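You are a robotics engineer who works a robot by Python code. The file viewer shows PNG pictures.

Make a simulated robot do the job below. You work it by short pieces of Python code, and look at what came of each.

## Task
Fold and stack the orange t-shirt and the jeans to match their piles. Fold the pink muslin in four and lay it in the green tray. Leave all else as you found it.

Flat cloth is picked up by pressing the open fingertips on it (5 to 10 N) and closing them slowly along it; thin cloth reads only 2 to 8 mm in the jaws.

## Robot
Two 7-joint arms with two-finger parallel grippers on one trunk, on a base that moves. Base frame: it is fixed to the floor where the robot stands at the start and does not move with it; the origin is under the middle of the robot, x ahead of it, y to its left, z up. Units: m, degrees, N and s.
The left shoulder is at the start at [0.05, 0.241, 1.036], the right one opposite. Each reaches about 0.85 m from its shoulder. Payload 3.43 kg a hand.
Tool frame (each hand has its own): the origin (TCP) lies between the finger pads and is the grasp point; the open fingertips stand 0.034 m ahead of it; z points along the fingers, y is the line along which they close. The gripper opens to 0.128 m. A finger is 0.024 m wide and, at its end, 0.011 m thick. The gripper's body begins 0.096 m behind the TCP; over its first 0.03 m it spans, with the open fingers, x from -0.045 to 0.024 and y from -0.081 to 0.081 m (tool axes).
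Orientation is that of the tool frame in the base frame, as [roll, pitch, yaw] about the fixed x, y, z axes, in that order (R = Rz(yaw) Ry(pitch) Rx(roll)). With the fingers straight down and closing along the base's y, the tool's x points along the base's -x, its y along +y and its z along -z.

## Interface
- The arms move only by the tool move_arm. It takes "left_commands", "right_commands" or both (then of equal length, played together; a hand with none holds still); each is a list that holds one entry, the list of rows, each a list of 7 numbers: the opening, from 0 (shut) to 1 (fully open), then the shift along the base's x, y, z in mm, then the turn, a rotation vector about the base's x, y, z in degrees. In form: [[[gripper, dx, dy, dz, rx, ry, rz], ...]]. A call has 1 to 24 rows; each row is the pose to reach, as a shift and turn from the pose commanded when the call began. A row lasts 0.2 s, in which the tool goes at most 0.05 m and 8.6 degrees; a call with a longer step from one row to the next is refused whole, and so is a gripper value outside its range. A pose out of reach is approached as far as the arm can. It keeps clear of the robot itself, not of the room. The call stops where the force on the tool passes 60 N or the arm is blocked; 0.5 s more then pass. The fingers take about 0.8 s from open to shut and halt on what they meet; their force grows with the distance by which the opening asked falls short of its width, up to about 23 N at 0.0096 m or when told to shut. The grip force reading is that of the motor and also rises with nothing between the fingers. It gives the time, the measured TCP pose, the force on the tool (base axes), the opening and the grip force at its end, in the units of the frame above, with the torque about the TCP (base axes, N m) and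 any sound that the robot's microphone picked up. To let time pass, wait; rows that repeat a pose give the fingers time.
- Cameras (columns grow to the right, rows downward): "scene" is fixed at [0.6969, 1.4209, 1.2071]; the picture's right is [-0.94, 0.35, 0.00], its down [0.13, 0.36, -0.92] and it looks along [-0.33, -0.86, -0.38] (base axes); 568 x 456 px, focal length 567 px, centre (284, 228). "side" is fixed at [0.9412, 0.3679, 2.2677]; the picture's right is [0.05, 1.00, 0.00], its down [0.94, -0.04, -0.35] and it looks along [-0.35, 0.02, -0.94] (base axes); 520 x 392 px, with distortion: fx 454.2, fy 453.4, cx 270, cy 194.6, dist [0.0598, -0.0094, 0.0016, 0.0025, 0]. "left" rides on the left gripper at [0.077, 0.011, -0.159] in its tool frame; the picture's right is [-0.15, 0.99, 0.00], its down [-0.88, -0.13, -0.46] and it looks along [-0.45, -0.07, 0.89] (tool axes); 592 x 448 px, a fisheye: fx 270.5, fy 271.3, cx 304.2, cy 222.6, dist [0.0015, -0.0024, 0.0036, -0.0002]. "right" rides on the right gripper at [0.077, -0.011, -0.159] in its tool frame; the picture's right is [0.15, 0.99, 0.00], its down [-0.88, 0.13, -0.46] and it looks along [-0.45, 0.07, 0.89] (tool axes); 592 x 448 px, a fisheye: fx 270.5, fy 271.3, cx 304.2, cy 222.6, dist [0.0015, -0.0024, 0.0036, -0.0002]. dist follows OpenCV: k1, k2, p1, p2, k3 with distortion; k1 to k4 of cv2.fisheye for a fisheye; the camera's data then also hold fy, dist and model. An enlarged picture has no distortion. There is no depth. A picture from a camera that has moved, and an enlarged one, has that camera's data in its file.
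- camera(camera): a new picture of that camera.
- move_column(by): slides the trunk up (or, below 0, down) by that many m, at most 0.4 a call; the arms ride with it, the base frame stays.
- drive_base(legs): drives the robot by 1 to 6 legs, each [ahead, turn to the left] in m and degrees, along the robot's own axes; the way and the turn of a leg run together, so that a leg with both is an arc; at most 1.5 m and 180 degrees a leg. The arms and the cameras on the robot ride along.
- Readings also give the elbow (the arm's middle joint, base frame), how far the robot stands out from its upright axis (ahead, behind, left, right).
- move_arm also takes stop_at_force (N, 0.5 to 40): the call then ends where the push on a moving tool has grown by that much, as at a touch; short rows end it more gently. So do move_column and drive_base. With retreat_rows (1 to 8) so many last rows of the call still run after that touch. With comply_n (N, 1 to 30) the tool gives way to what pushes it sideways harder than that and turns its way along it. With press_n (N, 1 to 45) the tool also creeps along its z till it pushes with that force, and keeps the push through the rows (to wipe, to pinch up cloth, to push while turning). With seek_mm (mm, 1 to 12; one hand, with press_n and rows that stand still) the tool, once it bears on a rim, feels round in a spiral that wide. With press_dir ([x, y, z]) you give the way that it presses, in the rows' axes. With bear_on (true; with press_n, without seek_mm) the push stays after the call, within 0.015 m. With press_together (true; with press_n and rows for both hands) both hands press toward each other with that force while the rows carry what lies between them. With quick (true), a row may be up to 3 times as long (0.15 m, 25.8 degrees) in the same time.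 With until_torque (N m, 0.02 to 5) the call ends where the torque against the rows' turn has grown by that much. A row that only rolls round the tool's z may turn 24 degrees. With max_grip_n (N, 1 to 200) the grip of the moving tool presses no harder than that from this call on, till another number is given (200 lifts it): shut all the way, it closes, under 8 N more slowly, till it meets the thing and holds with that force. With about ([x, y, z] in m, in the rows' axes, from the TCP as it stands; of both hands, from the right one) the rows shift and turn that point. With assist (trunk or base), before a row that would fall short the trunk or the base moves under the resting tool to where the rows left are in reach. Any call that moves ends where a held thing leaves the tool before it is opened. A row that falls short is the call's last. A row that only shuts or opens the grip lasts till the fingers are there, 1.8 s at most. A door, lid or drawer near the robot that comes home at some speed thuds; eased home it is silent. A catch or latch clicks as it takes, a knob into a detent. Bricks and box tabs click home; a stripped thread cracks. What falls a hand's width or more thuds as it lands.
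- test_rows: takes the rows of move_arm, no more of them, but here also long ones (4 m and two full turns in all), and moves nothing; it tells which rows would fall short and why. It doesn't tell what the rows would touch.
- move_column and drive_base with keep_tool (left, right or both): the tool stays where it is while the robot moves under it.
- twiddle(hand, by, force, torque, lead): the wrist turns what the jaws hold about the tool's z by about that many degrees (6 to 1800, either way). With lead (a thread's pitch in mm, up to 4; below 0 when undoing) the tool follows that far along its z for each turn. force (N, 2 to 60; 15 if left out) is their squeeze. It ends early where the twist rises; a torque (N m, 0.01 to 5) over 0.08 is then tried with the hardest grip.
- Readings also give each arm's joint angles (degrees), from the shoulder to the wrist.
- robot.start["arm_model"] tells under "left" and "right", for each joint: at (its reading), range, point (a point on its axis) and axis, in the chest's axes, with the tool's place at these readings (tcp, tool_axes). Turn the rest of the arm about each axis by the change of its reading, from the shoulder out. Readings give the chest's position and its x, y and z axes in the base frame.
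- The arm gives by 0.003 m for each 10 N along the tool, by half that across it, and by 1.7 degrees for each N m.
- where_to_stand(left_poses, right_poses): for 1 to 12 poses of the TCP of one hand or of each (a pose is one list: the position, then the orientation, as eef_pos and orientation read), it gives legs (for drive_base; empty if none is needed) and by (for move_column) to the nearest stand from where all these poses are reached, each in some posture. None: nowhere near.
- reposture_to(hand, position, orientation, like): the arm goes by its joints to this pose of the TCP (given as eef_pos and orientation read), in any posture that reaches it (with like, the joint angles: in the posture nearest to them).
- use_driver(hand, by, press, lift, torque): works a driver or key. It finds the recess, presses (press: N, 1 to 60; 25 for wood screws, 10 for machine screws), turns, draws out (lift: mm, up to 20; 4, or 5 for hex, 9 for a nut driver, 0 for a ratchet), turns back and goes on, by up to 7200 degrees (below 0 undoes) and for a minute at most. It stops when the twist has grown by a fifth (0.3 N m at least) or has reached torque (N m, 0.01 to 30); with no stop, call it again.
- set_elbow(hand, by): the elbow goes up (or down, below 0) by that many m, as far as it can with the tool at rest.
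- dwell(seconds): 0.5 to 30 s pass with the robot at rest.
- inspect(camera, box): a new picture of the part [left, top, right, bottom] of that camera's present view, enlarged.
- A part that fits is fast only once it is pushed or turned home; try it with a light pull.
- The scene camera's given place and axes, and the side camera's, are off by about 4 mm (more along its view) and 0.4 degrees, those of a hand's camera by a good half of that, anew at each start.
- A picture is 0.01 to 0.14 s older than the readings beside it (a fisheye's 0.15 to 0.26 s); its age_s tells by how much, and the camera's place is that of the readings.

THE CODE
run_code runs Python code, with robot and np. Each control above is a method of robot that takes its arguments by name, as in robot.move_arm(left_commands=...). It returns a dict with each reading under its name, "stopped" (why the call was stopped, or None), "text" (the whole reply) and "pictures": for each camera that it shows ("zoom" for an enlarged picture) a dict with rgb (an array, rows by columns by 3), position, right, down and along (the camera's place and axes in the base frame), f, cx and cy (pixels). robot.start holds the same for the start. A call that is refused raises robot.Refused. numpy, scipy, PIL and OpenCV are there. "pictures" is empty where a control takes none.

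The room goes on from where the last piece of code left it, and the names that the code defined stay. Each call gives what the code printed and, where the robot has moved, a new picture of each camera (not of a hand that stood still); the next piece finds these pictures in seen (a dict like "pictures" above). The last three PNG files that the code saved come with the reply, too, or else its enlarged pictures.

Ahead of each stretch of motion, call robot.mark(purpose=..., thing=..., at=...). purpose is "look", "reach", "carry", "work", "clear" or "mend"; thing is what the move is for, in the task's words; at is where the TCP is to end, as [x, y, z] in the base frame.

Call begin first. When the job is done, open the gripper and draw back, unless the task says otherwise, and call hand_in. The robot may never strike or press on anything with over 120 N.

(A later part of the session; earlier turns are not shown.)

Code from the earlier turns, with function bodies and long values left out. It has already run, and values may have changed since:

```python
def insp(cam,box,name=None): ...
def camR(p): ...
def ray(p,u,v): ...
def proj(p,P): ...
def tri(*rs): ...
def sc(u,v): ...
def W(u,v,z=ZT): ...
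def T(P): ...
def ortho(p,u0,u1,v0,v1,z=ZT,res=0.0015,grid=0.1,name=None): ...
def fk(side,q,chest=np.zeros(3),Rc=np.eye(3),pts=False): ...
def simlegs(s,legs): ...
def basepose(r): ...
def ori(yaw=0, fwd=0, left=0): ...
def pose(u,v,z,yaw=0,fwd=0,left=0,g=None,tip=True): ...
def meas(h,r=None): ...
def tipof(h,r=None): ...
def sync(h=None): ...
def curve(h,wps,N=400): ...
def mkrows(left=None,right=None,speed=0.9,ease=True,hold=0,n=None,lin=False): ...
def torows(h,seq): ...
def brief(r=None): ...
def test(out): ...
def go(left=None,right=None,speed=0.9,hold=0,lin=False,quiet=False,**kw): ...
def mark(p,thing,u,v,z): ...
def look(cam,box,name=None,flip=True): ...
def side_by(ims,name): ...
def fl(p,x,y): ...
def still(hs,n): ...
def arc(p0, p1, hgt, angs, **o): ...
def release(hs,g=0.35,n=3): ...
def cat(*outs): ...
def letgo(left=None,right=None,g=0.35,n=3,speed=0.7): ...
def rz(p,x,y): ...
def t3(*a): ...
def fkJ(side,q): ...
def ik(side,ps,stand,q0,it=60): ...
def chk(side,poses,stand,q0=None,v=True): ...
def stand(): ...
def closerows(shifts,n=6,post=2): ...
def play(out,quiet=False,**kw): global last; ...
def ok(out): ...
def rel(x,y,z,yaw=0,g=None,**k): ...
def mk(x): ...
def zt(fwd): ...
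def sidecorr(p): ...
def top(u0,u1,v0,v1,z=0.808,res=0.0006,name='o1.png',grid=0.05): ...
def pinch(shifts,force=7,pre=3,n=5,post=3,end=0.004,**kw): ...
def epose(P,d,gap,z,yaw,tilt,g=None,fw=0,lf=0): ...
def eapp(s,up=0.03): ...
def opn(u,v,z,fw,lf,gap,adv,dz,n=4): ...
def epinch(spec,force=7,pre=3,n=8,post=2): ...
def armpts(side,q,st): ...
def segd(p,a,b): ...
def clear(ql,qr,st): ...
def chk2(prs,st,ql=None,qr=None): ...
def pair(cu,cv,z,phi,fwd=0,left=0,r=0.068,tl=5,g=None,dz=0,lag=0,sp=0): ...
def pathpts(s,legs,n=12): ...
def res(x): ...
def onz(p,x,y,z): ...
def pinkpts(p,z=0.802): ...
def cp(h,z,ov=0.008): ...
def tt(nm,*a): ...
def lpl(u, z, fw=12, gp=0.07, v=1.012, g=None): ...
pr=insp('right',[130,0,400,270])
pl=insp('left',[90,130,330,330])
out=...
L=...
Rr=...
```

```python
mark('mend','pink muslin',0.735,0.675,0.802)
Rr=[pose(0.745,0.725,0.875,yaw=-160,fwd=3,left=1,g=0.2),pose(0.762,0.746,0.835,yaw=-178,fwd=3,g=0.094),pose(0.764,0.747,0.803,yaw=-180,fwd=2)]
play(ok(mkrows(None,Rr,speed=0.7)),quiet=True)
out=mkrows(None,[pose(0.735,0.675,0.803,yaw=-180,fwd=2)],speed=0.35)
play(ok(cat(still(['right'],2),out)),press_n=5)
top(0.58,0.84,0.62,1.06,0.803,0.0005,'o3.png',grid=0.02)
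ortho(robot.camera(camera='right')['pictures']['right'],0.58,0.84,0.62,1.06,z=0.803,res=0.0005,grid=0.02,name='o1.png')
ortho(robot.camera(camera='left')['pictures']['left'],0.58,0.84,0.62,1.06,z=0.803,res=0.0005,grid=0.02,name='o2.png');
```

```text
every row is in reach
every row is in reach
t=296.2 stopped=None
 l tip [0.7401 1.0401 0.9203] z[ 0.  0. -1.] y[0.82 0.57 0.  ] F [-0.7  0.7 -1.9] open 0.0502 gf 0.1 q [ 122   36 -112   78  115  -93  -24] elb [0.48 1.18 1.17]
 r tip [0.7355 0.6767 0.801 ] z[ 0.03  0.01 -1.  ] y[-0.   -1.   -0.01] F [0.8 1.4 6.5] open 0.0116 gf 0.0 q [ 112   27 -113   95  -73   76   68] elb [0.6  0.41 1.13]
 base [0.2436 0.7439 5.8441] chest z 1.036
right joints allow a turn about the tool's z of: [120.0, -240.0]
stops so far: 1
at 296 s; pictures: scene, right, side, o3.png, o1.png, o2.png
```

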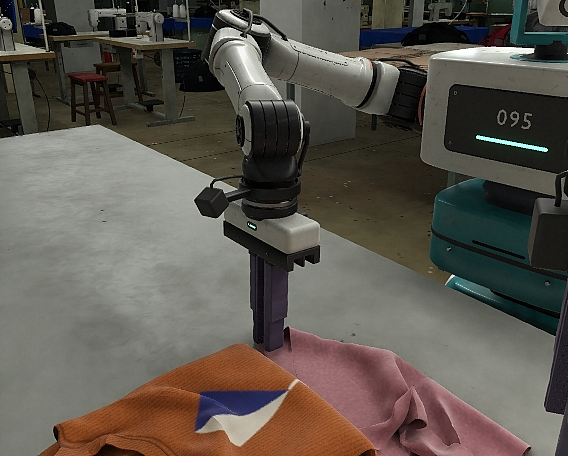

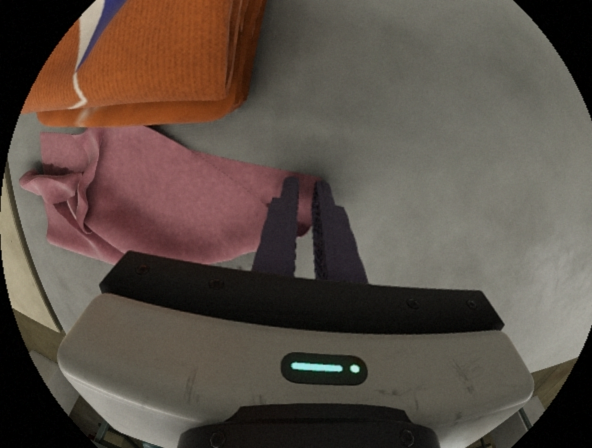

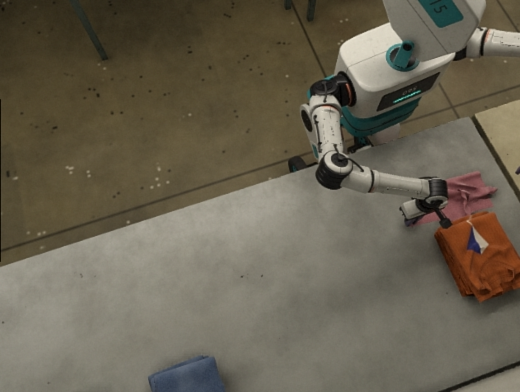

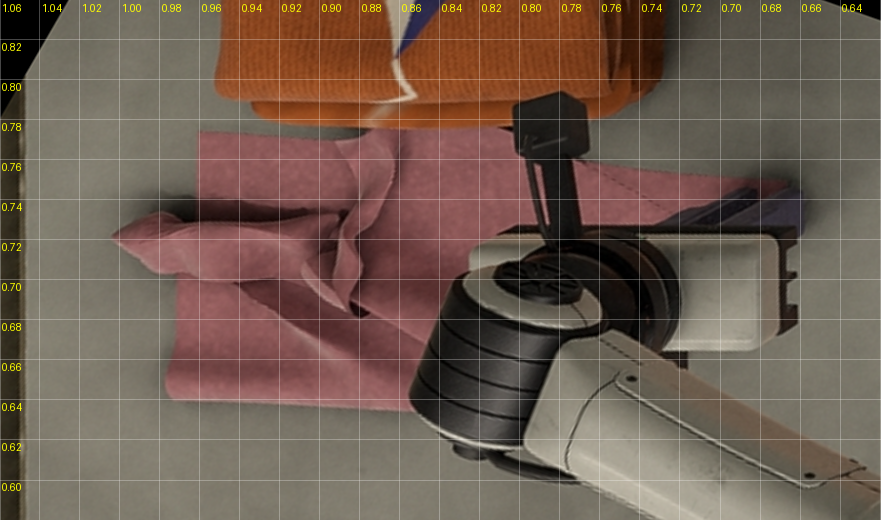

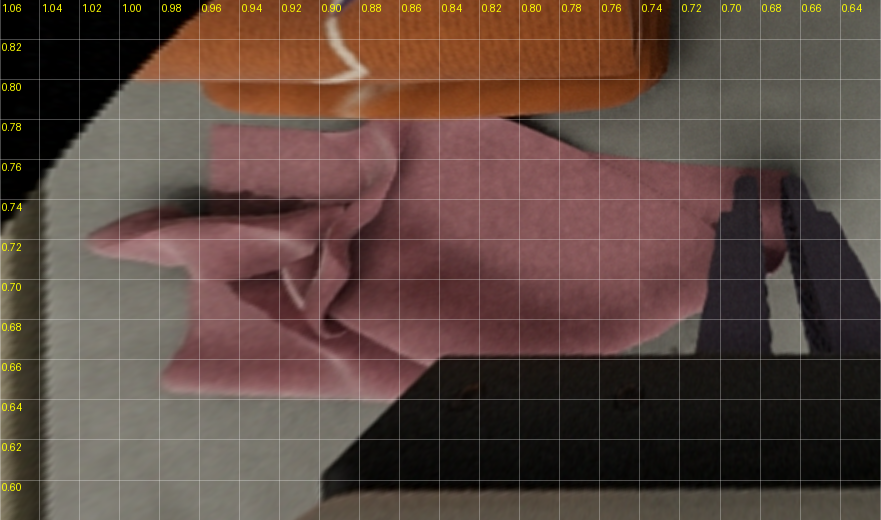

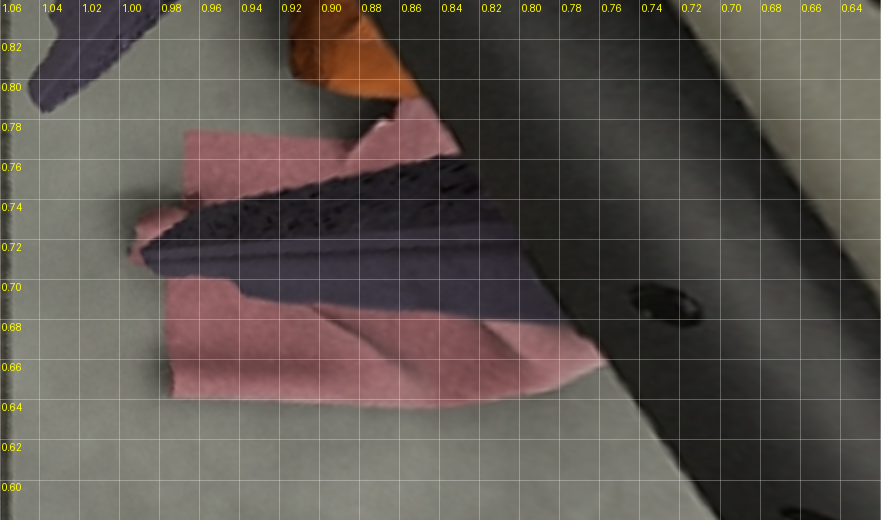

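```python
mark('mend','pink muslin',0.76,0.953,0.825)
gap=0.046
CN={'left':np.array([0.774,0.965]),'right':np.array([0.753,0.666])}; DD={'left':np.array([-0.76,-0.65]),'right':np.array([-0.64,0.77])}
YW={'left':-49.5,'right':-129.7}
def cp(h,z,ov=-0.005): 
    c=CN[h]+DD[h]*(ov+gap/2); return pose(c[0],c[1],z,yaw=YW[h],g=gap/.128)
L=[pose(0.757,0.99,0.885,yaw=-52,g=gap/.128),pose(0.765,0.958,0.855,yaw=-50),cp('left',0.832)]
Rr=[pose(0.7355,0.6767,0.815,yaw=-178,fwd=2,g=0.094),pose(0.739,0.677,0.832,yaw=-155,g=gap/.128),cp('right',0.830)]
play(ok(mkrows(L,Rr,speed=0.9)))
ortho(insp('left',[220,110,400,290]),0.70,0.82,0.90,1.02,z=0.802,res=0.0002,grid=0.01,name='o1.png')
ortho(insp('right',[220,110,400,290]),0.68,0.80,0.62,0.74,z=0.802,res=0.0002,grid=0.01,name='o2.png');
```

```text
every row is in reach
t=298.3 stopped=None
 l tip [0.7601 0.9536 0.832 ] z[ 0.  0. -1.] y[0.76 0.65 0.  ] F [-0.5  2.5 -1.5] open 0.0472 gf 0.1 q [ 113   26 -115   79  113  -81   -9] elb [0.52 1.13 1.14]
 r tip [0.7408 0.6779 0.8303] z[-0. -0. -1.] y[ 0.77 -0.64 -0.  ] F [-0.1 -0.7  1.8] open 0.0460 gf 0.1 q [ 110   27 -106   90  -72   84   15] elb [0.6  0.41 1.13]
 base [0.244  0.7437 5.8441] chest z 1.036
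left joints allow a turn about the tool's z of: [160.0, -190.0]
right joints allow a turn about the tool's z of: [170.0, -190.0]
stops so far: 1
at 298 s; pictures: scene, right, left, side, o1.png, o2.png
```

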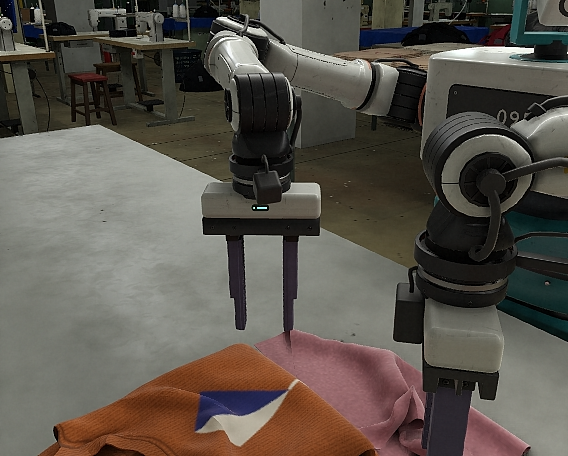

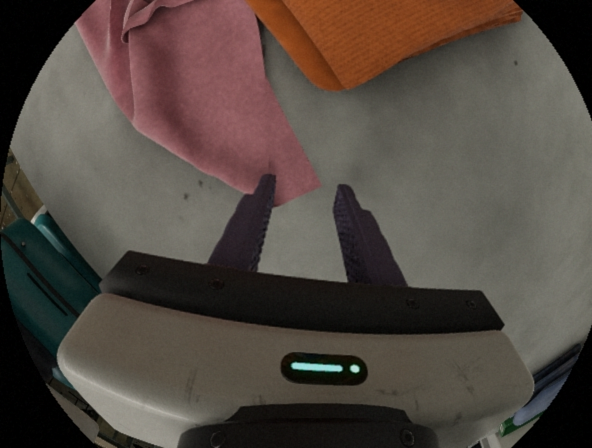

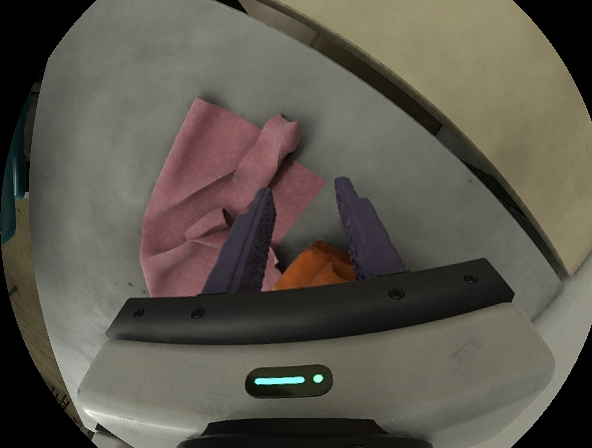

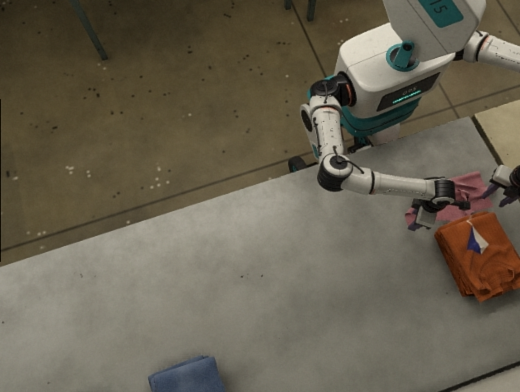

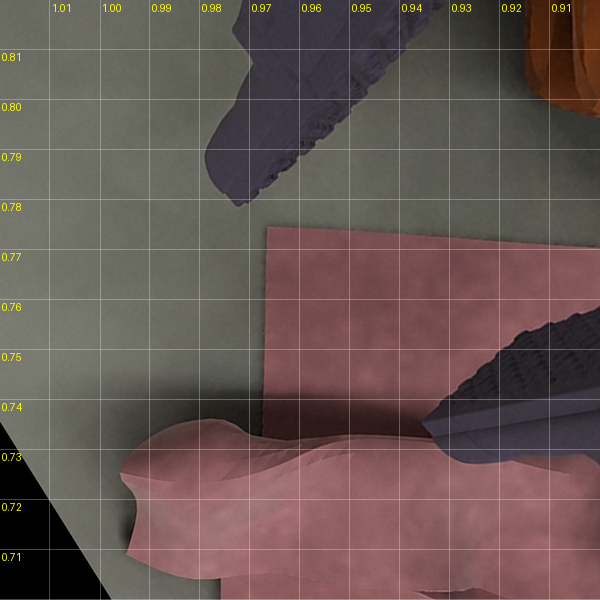

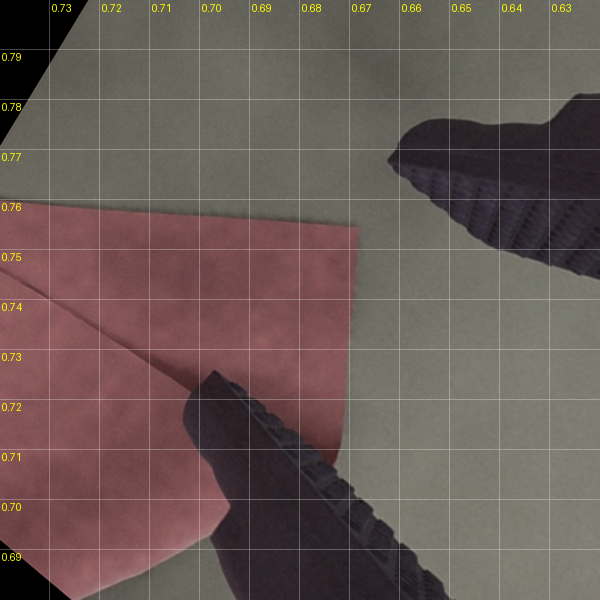

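```python
CN={'left':np.array([0.7745,0.9665]),'right':np.array([0.7545,0.668])}
gap=0.043
go([cp('left',0.8015)],[cp('right',0.8015)],speed=0.25,quiet=True)
pinch({h:DD[h]*(gap-0.002)/2 for h in DD},force=7,pre=2,n=7,post=4,end=0.002)
look('left',[240,130,380,250],'a.png',flip=False);look('right',[240,130,380,250],'b.png',flip=False);look('scene',[230,300,330,380],'c.png');
```

```text
t=302.4 stopped=None
 l tip [0.7474 0.9428 0.8019] z[ 0.  0. -1.] y[0.76 0.65 0.  ] F [1.  2.8 5.6] open 0.0016 gf 23.3 q [ 111   26 -115   84  110  -78   -5] elb [0.53 1.14 1.13]
 r tip [0.7313 0.696  0.8011] z[ 0.  0. -1.] y[ 0.77 -0.64  0.  ] F [ 1.  -1.3  6.7] open 0.0020 gf 2.3 q [ 108   25 -108   92  -74   80   19] elb [0.61 0.43 1.12]
 base [0.2434 0.7436 5.8441] chest z 1.036
left joints allow a turn about the tool's z of: [170.0, -190.0]
right joints allow a turn about the tool's z of: [170.0, -190.0]
stops so far: 1
at 302 s; pictures: scene, right, left, side, a.png, b.png, c.png
```

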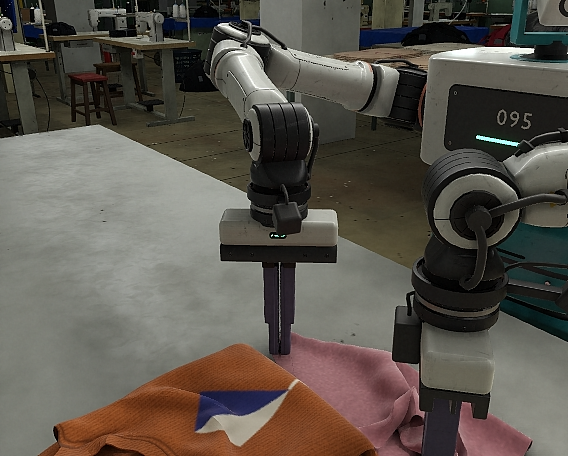

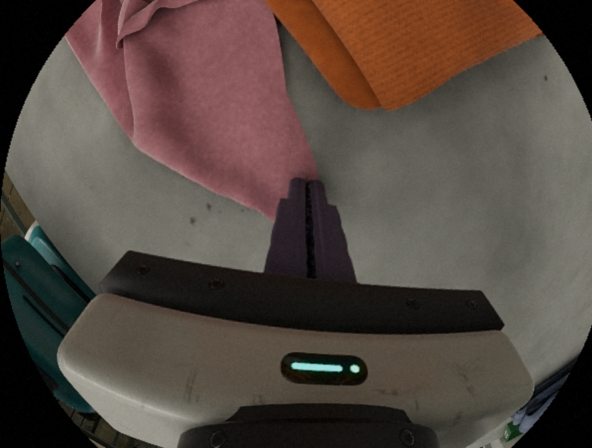

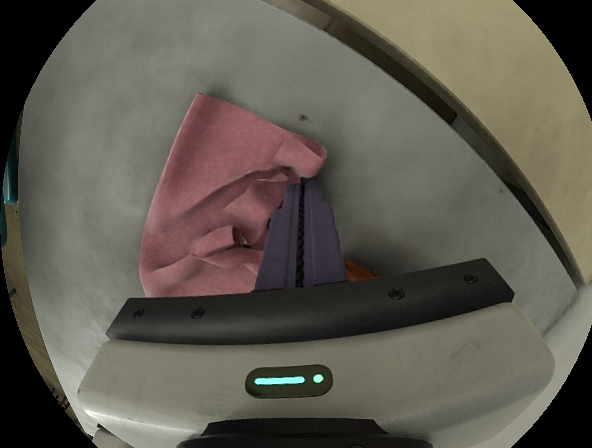

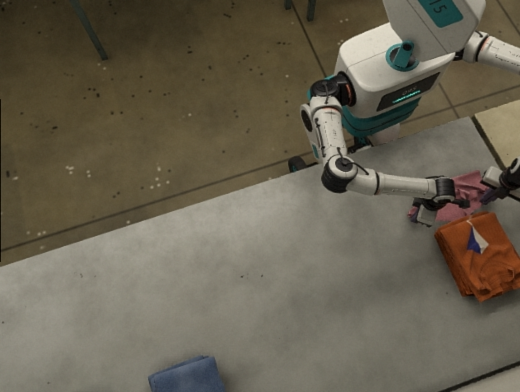

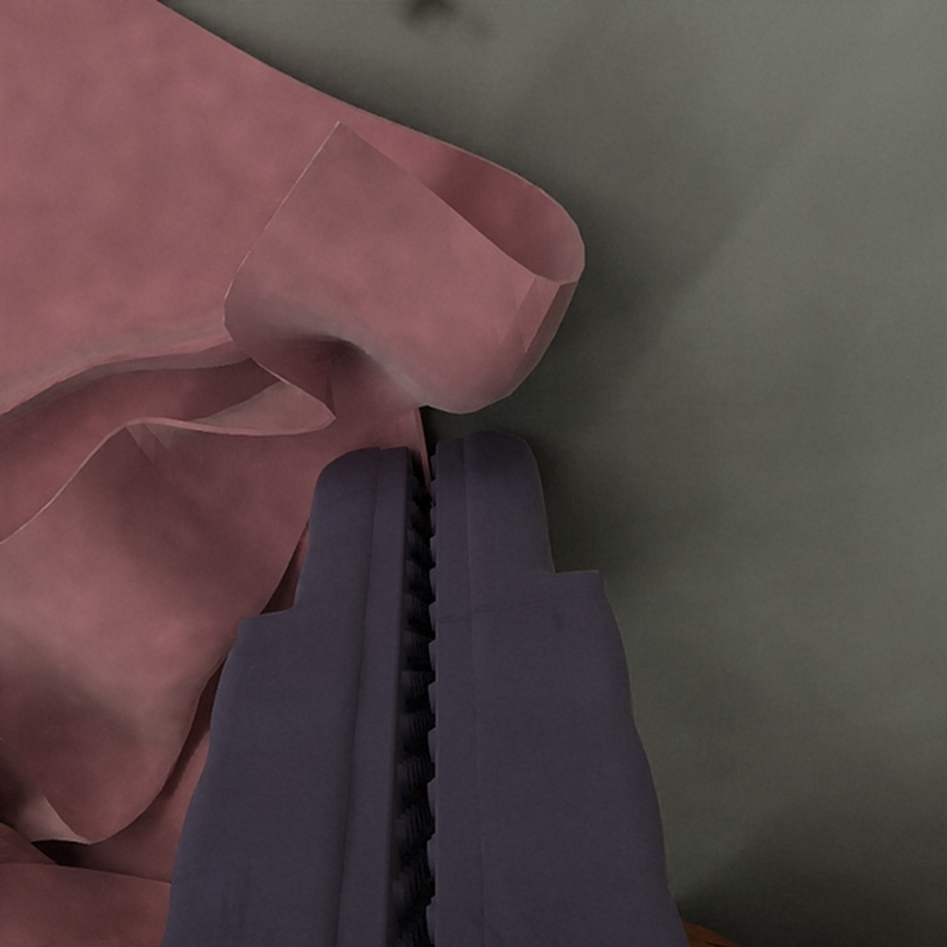

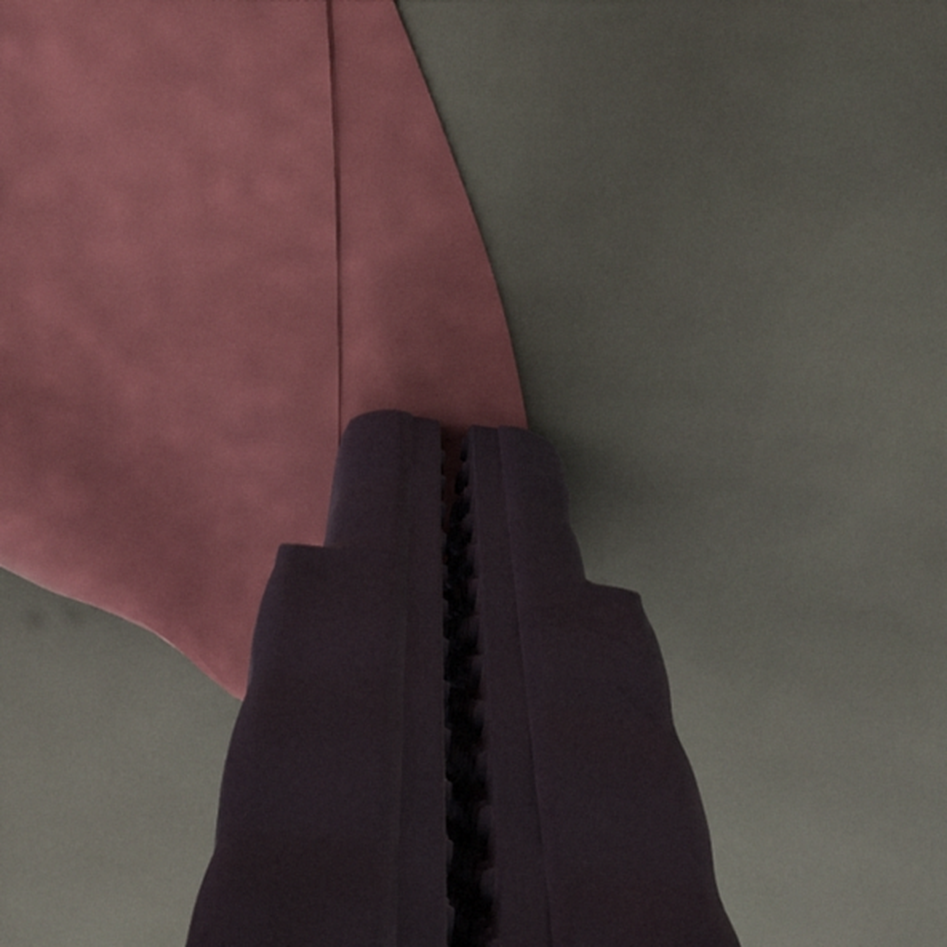

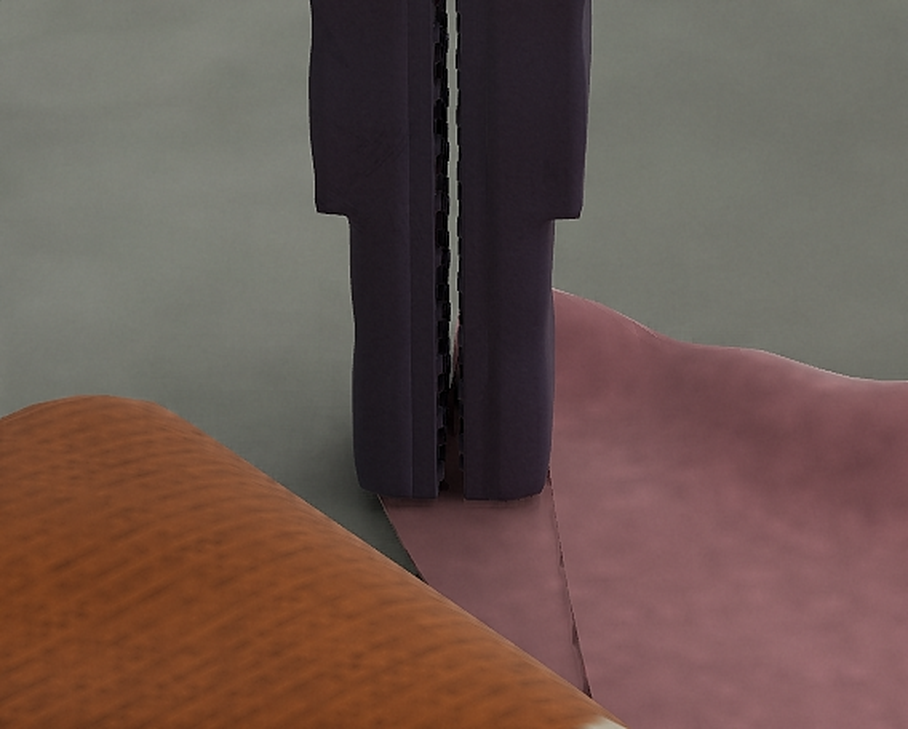

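```python
L=[pose(0.746,0.944,0.812,yaw=-50),pose(0.735,0.948,0.85,yaw=-58)]
Rr=[pose(0.730,0.695,0.812,yaw=-129),pose(0.722,0.690,0.85,yaw=-122)]
play(ok(mkrows(L,Rr,speed=0.18)))
look('left',[200,100,420,300],'a.png',flip=False);look('right',[200,80,420,280],'b.png',flip=False);look('scene',[230,260,568,456],'c.png');
```

```text
every row is in reach
t=304.3 stopped=None
 l tip [0.734  0.9477 0.8483] z[-0.  0. -1.] y[ 0.85  0.53 -0.  ] F [-0.1 -0.5 -2. ] open 0.0016 gf 23.2 q [ 114   29 -111   86  112  -84  -12] elb [0.51 1.15 1.14]
 r tip [0.7214 0.6906 0.8502] z[ 0. -0. -1.] y[ 0.85 -0.53  0.  ] F [-0.4  0.   1.3] open 0.0020 gf 2.2 q [ 112   26 -104   93  -71   86   11] elb [0.6  0.42 1.14]
 base [0.244  0.7437 5.8441] chest z 1.036
left joints allow a turn about the tool's z of: [160.0, -200.0]
right joints allow a turn about the tool's z of: [180.0, -180.0]
stops so far: 1
at 305 s; pictures: scene, right, left, side, a.png, b.png, c.png
```

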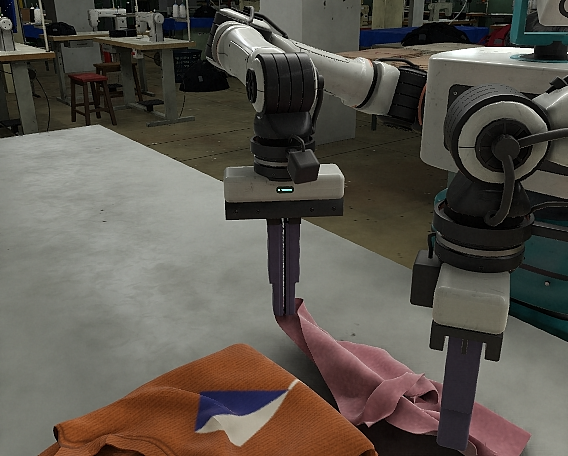

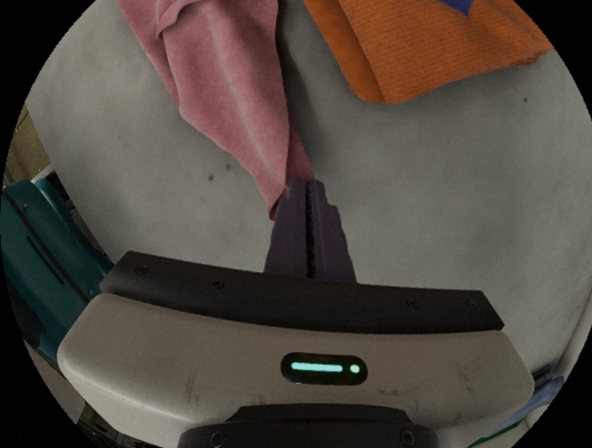

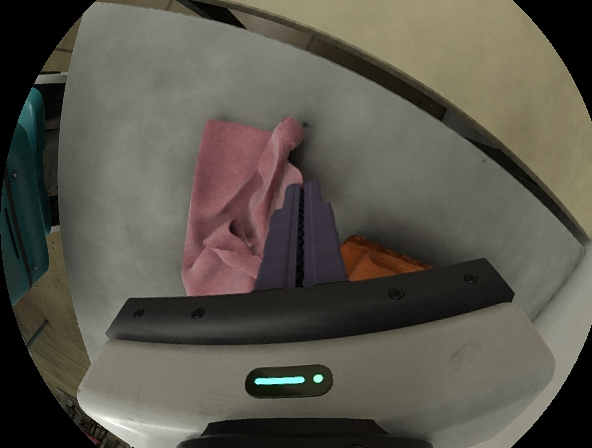

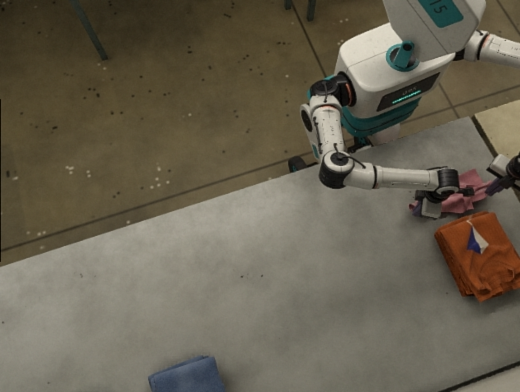

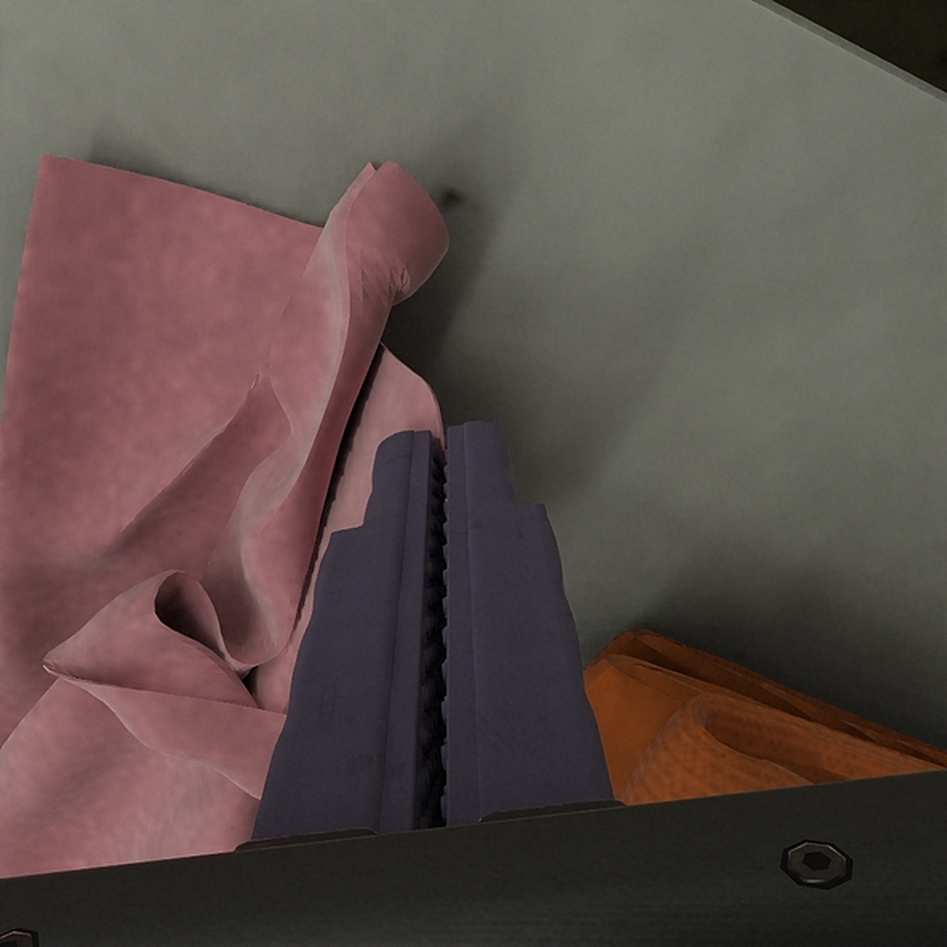

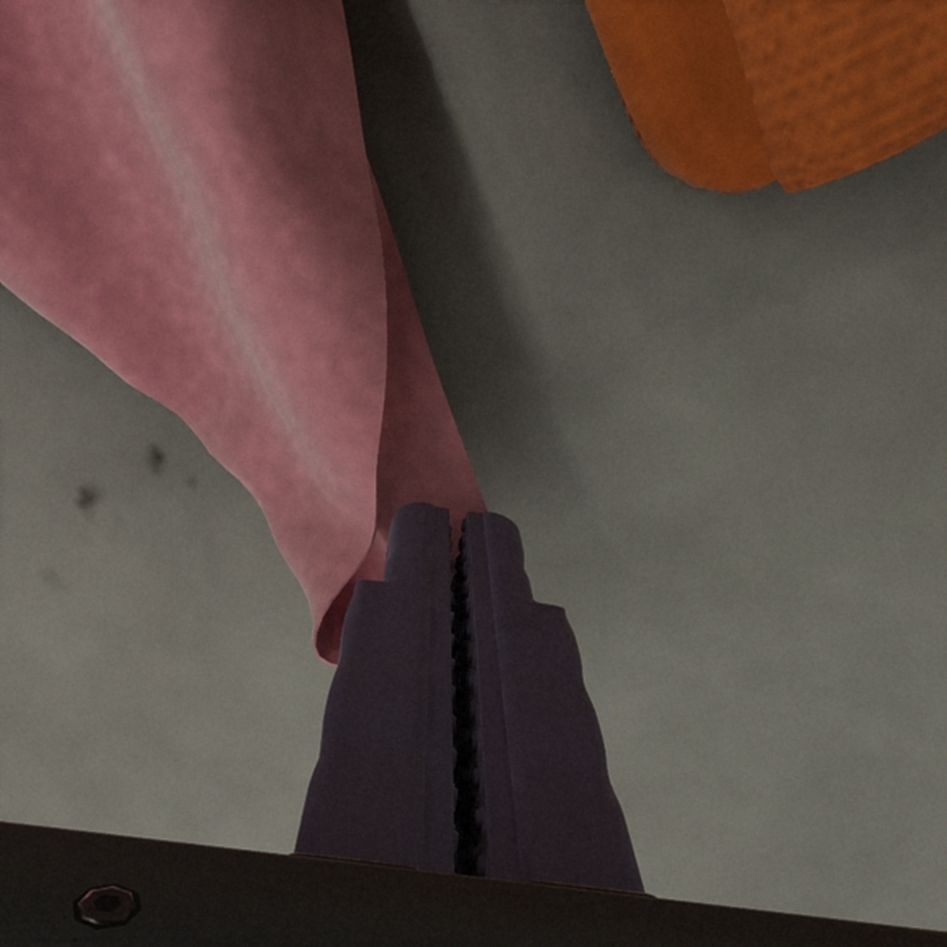

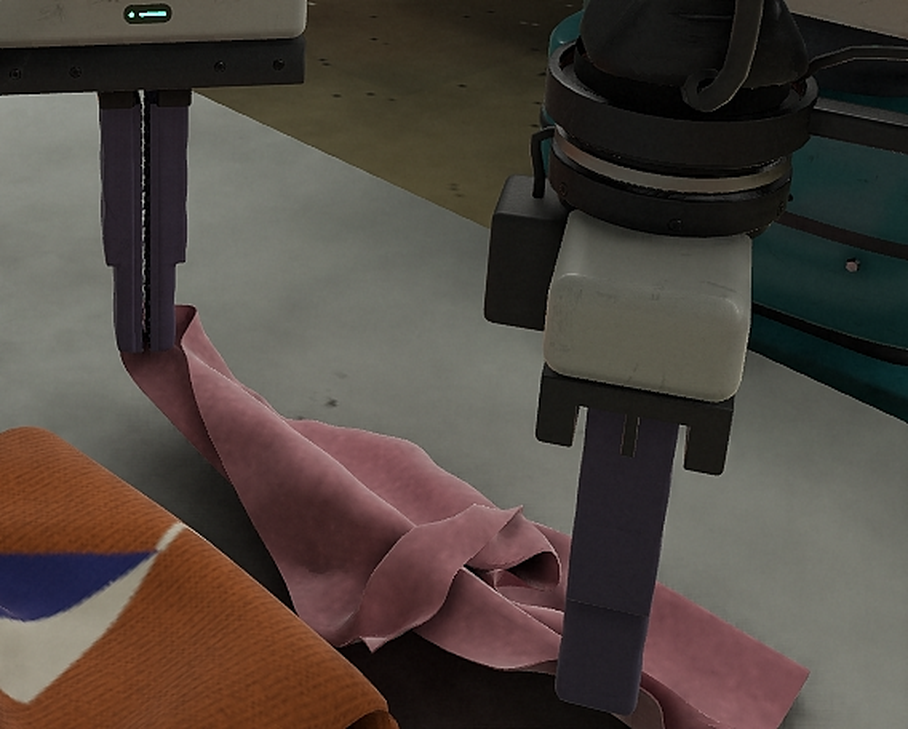

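```python
mark('mend','pink muslin',0.70,0.92,1.125)
L=[pose(0.725,0.940,0.93,yaw=-70,fwd=3),pose(0.71,0.928,1.04,yaw=-82,fwd=8),pose(0.705,0.920,1.125,yaw=-88,fwd=14)]
Rr=[pose(0.718,0.675,0.93,yaw=-110,fwd=3),pose(0.708,0.658,1.04,yaw=-98,fwd=8),pose(0.705,0.648,1.125,yaw=-92,fwd=14)]
play(ok(mkrows(L,Rr,speed=0.7)))
```

```text
every row is in reach
t=306.7 stopped=None
 l tip [0.7033 0.919  1.124 ] z[ 0.24 -0.   -0.97] y[0.97 0.03 0.24] F [ 1.1 -0.3 -0.7] open 0.0016 gf 23.5 q [ 138   24  -97   73  119 -105  -42] elb [0.45 1.11 1.25]
 r tip [0.7037 0.65   1.126 ] z[ 0.24  0.01 -0.97] y[ 0.97 -0.03  0.24] F [-0.9  2.3 -0.9] open 0.0022 gf 2.4 q [142  26 -99  79 -58 105 -28] elb [0.51 0.41 1.26]
 base [0.2439 0.7439 5.8441] chest z 1.035
left joints allow a turn about the tool's z of: [130.0, -230.0]
right joints allow a turn about the tool's z of: [220.0, -150.0]
stops so far: 1
at 307 s; pictures: scene, right, left, side
```

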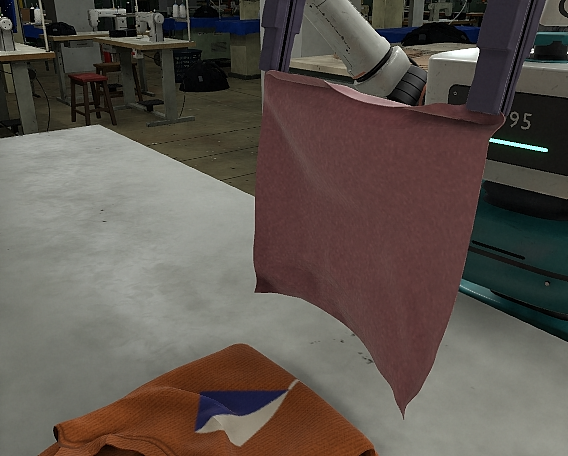

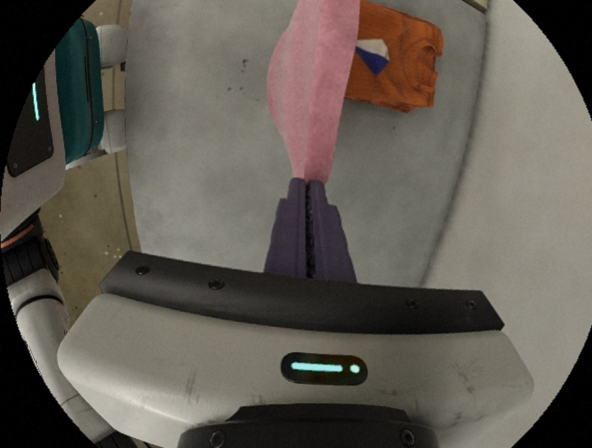

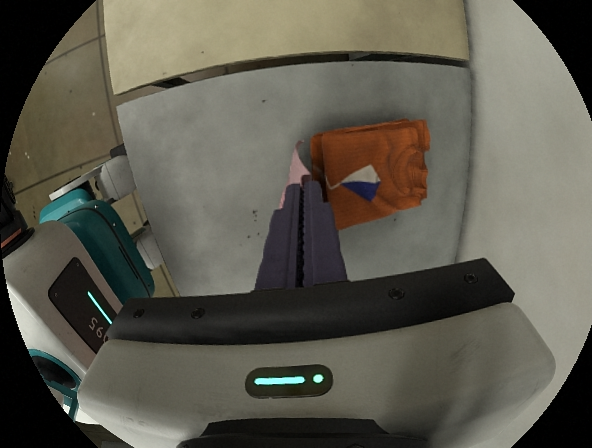

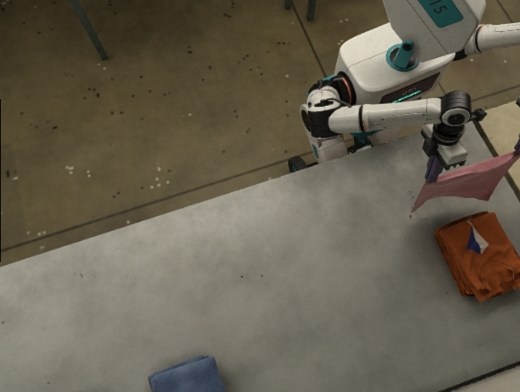

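```python
X,e=tri(ray(seen['scene'],255,292),ray(sidecorr(seen['side']),410,217)); print('R low',T(X),e)
X,e=tri(ray(seen['scene'],404,419),ray(seen['left'],298,141)); print('L low',T(X),e)
look('scene',[230,50,530,440],'a.png'); look('left',[250,120,360,240],'b.png',flip=False); look('right',[240,0,400,220],'c.png',flip=False);
```

```text
R low [0.7326 0.6553 0.8708] [0.0017, 0.0017]
L low [0.7571 0.9161 0.8677] [0.0018, 0.0018]
at 311 s; pictures: a.png, b.png, c.png
```

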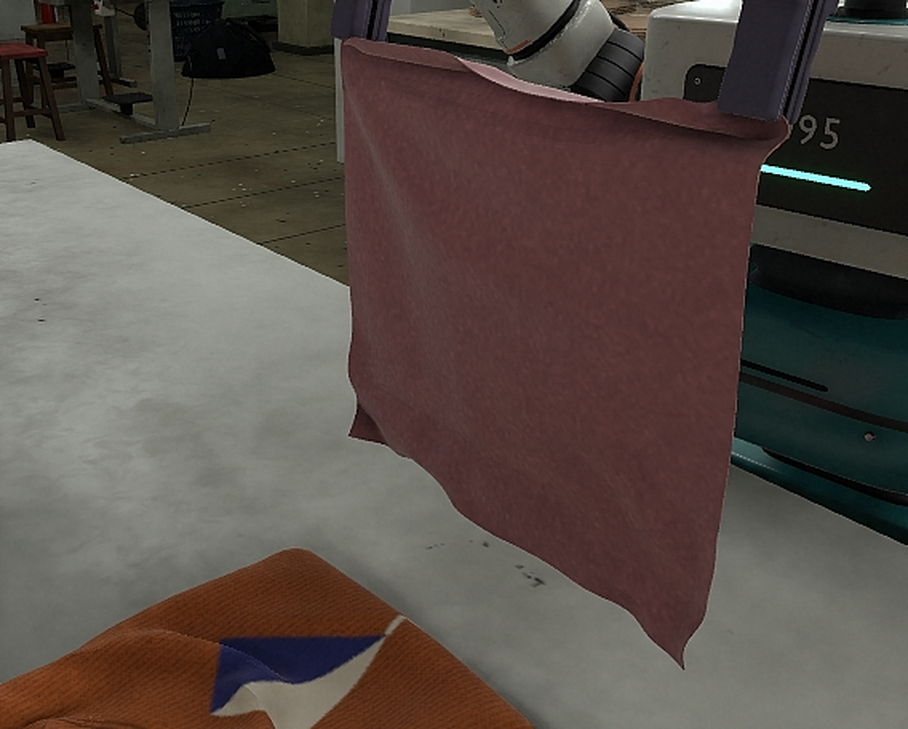

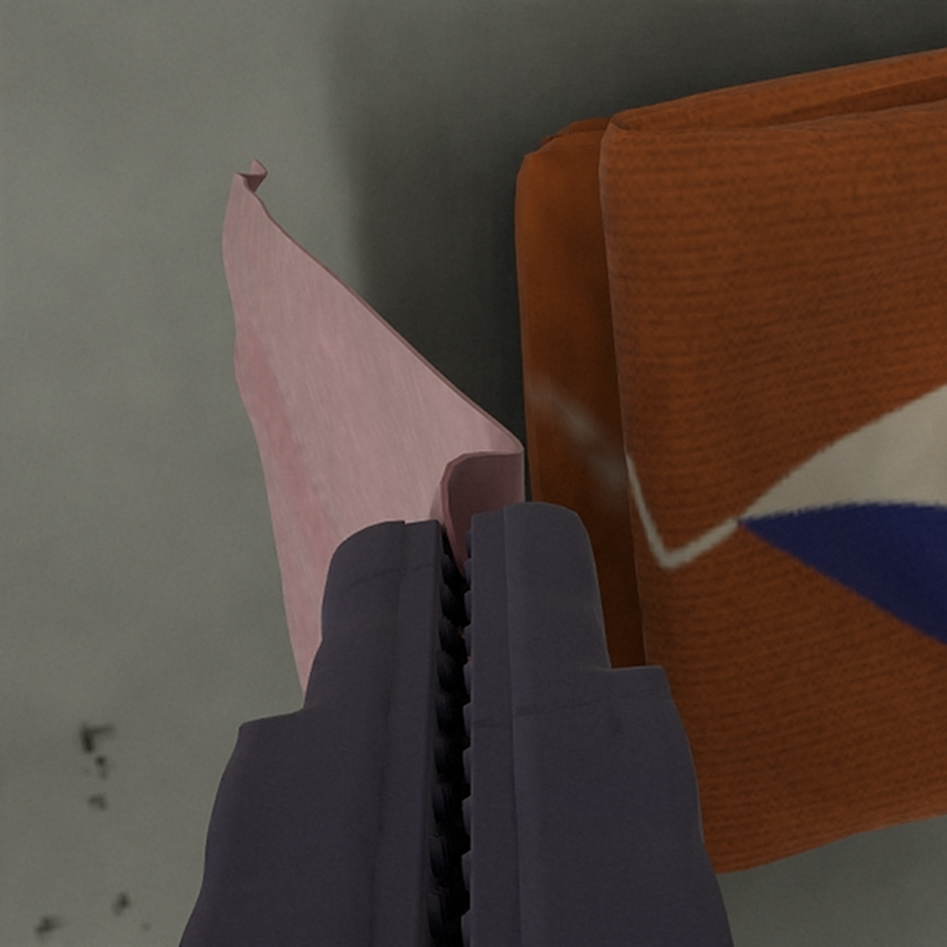

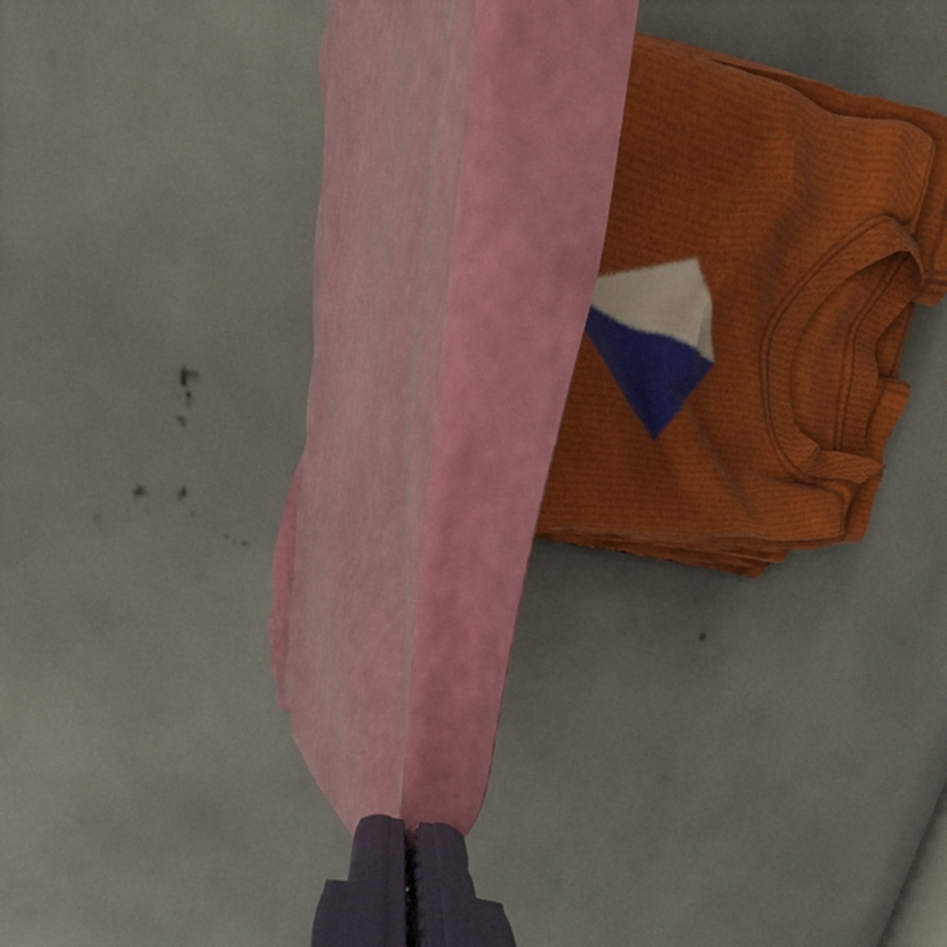

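```python
mark('work','pink muslin',0.595,0.92,0.925)
pts=[(0.725,1.088,14),(0.715,1.058,12),(0.682,1.032,9),(0.640,0.988,5),(0.600,0.940,0),(0.592,0.924,-2)]
L=[pose(u-0.004,0.920,z,yaw=-88,fwd=f) for u,z,f in pts]
Rr=[pose(u+0.002,0.648,z,yaw=-92,fwd=f) for u,z,f in pts]
play(ok(mkrows(L,Rr,speed=0.5)))
look('scene',[230,200,568,456],'c.png'); top(0.52,0.80,0.60,1.00,0.803,0.0005,'o3.png',grid=0.02);
```

```text
every row is in reach
t=313.7 stopped=None
 l tip [0.5887 0.9201 0.9235] z[-0.03  0.   -1.  ] y[ 1.    0.04 -0.03] F [ 0.9 -1.6  0.1] open 0.0016 gf 22.8 q [ 127   38 -102  113  122  -90  -22] elb [0.46 1.19 1.18]
 r tip [0.5945 0.647  0.9236] z[-0.03 -0.   -1.  ] y[ 1.   -0.04 -0.03] F [-0.3  0.7  1.8] open 0.0022 gf 2.8 q [ 130   38 -104  117  -55   88   -8] elb [0.53 0.36 1.2 ]
 base [0.2439 0.7438 5.8441] chest z 1.036
left joints allow a turn about the tool's z of: [160.0, -220.0]
right joints allow a turn about the tool's z of: [210.0, -170.0]
stops so far: 1
at 314 s; pictures: scene, right, left, side, c.png, o3.png
```

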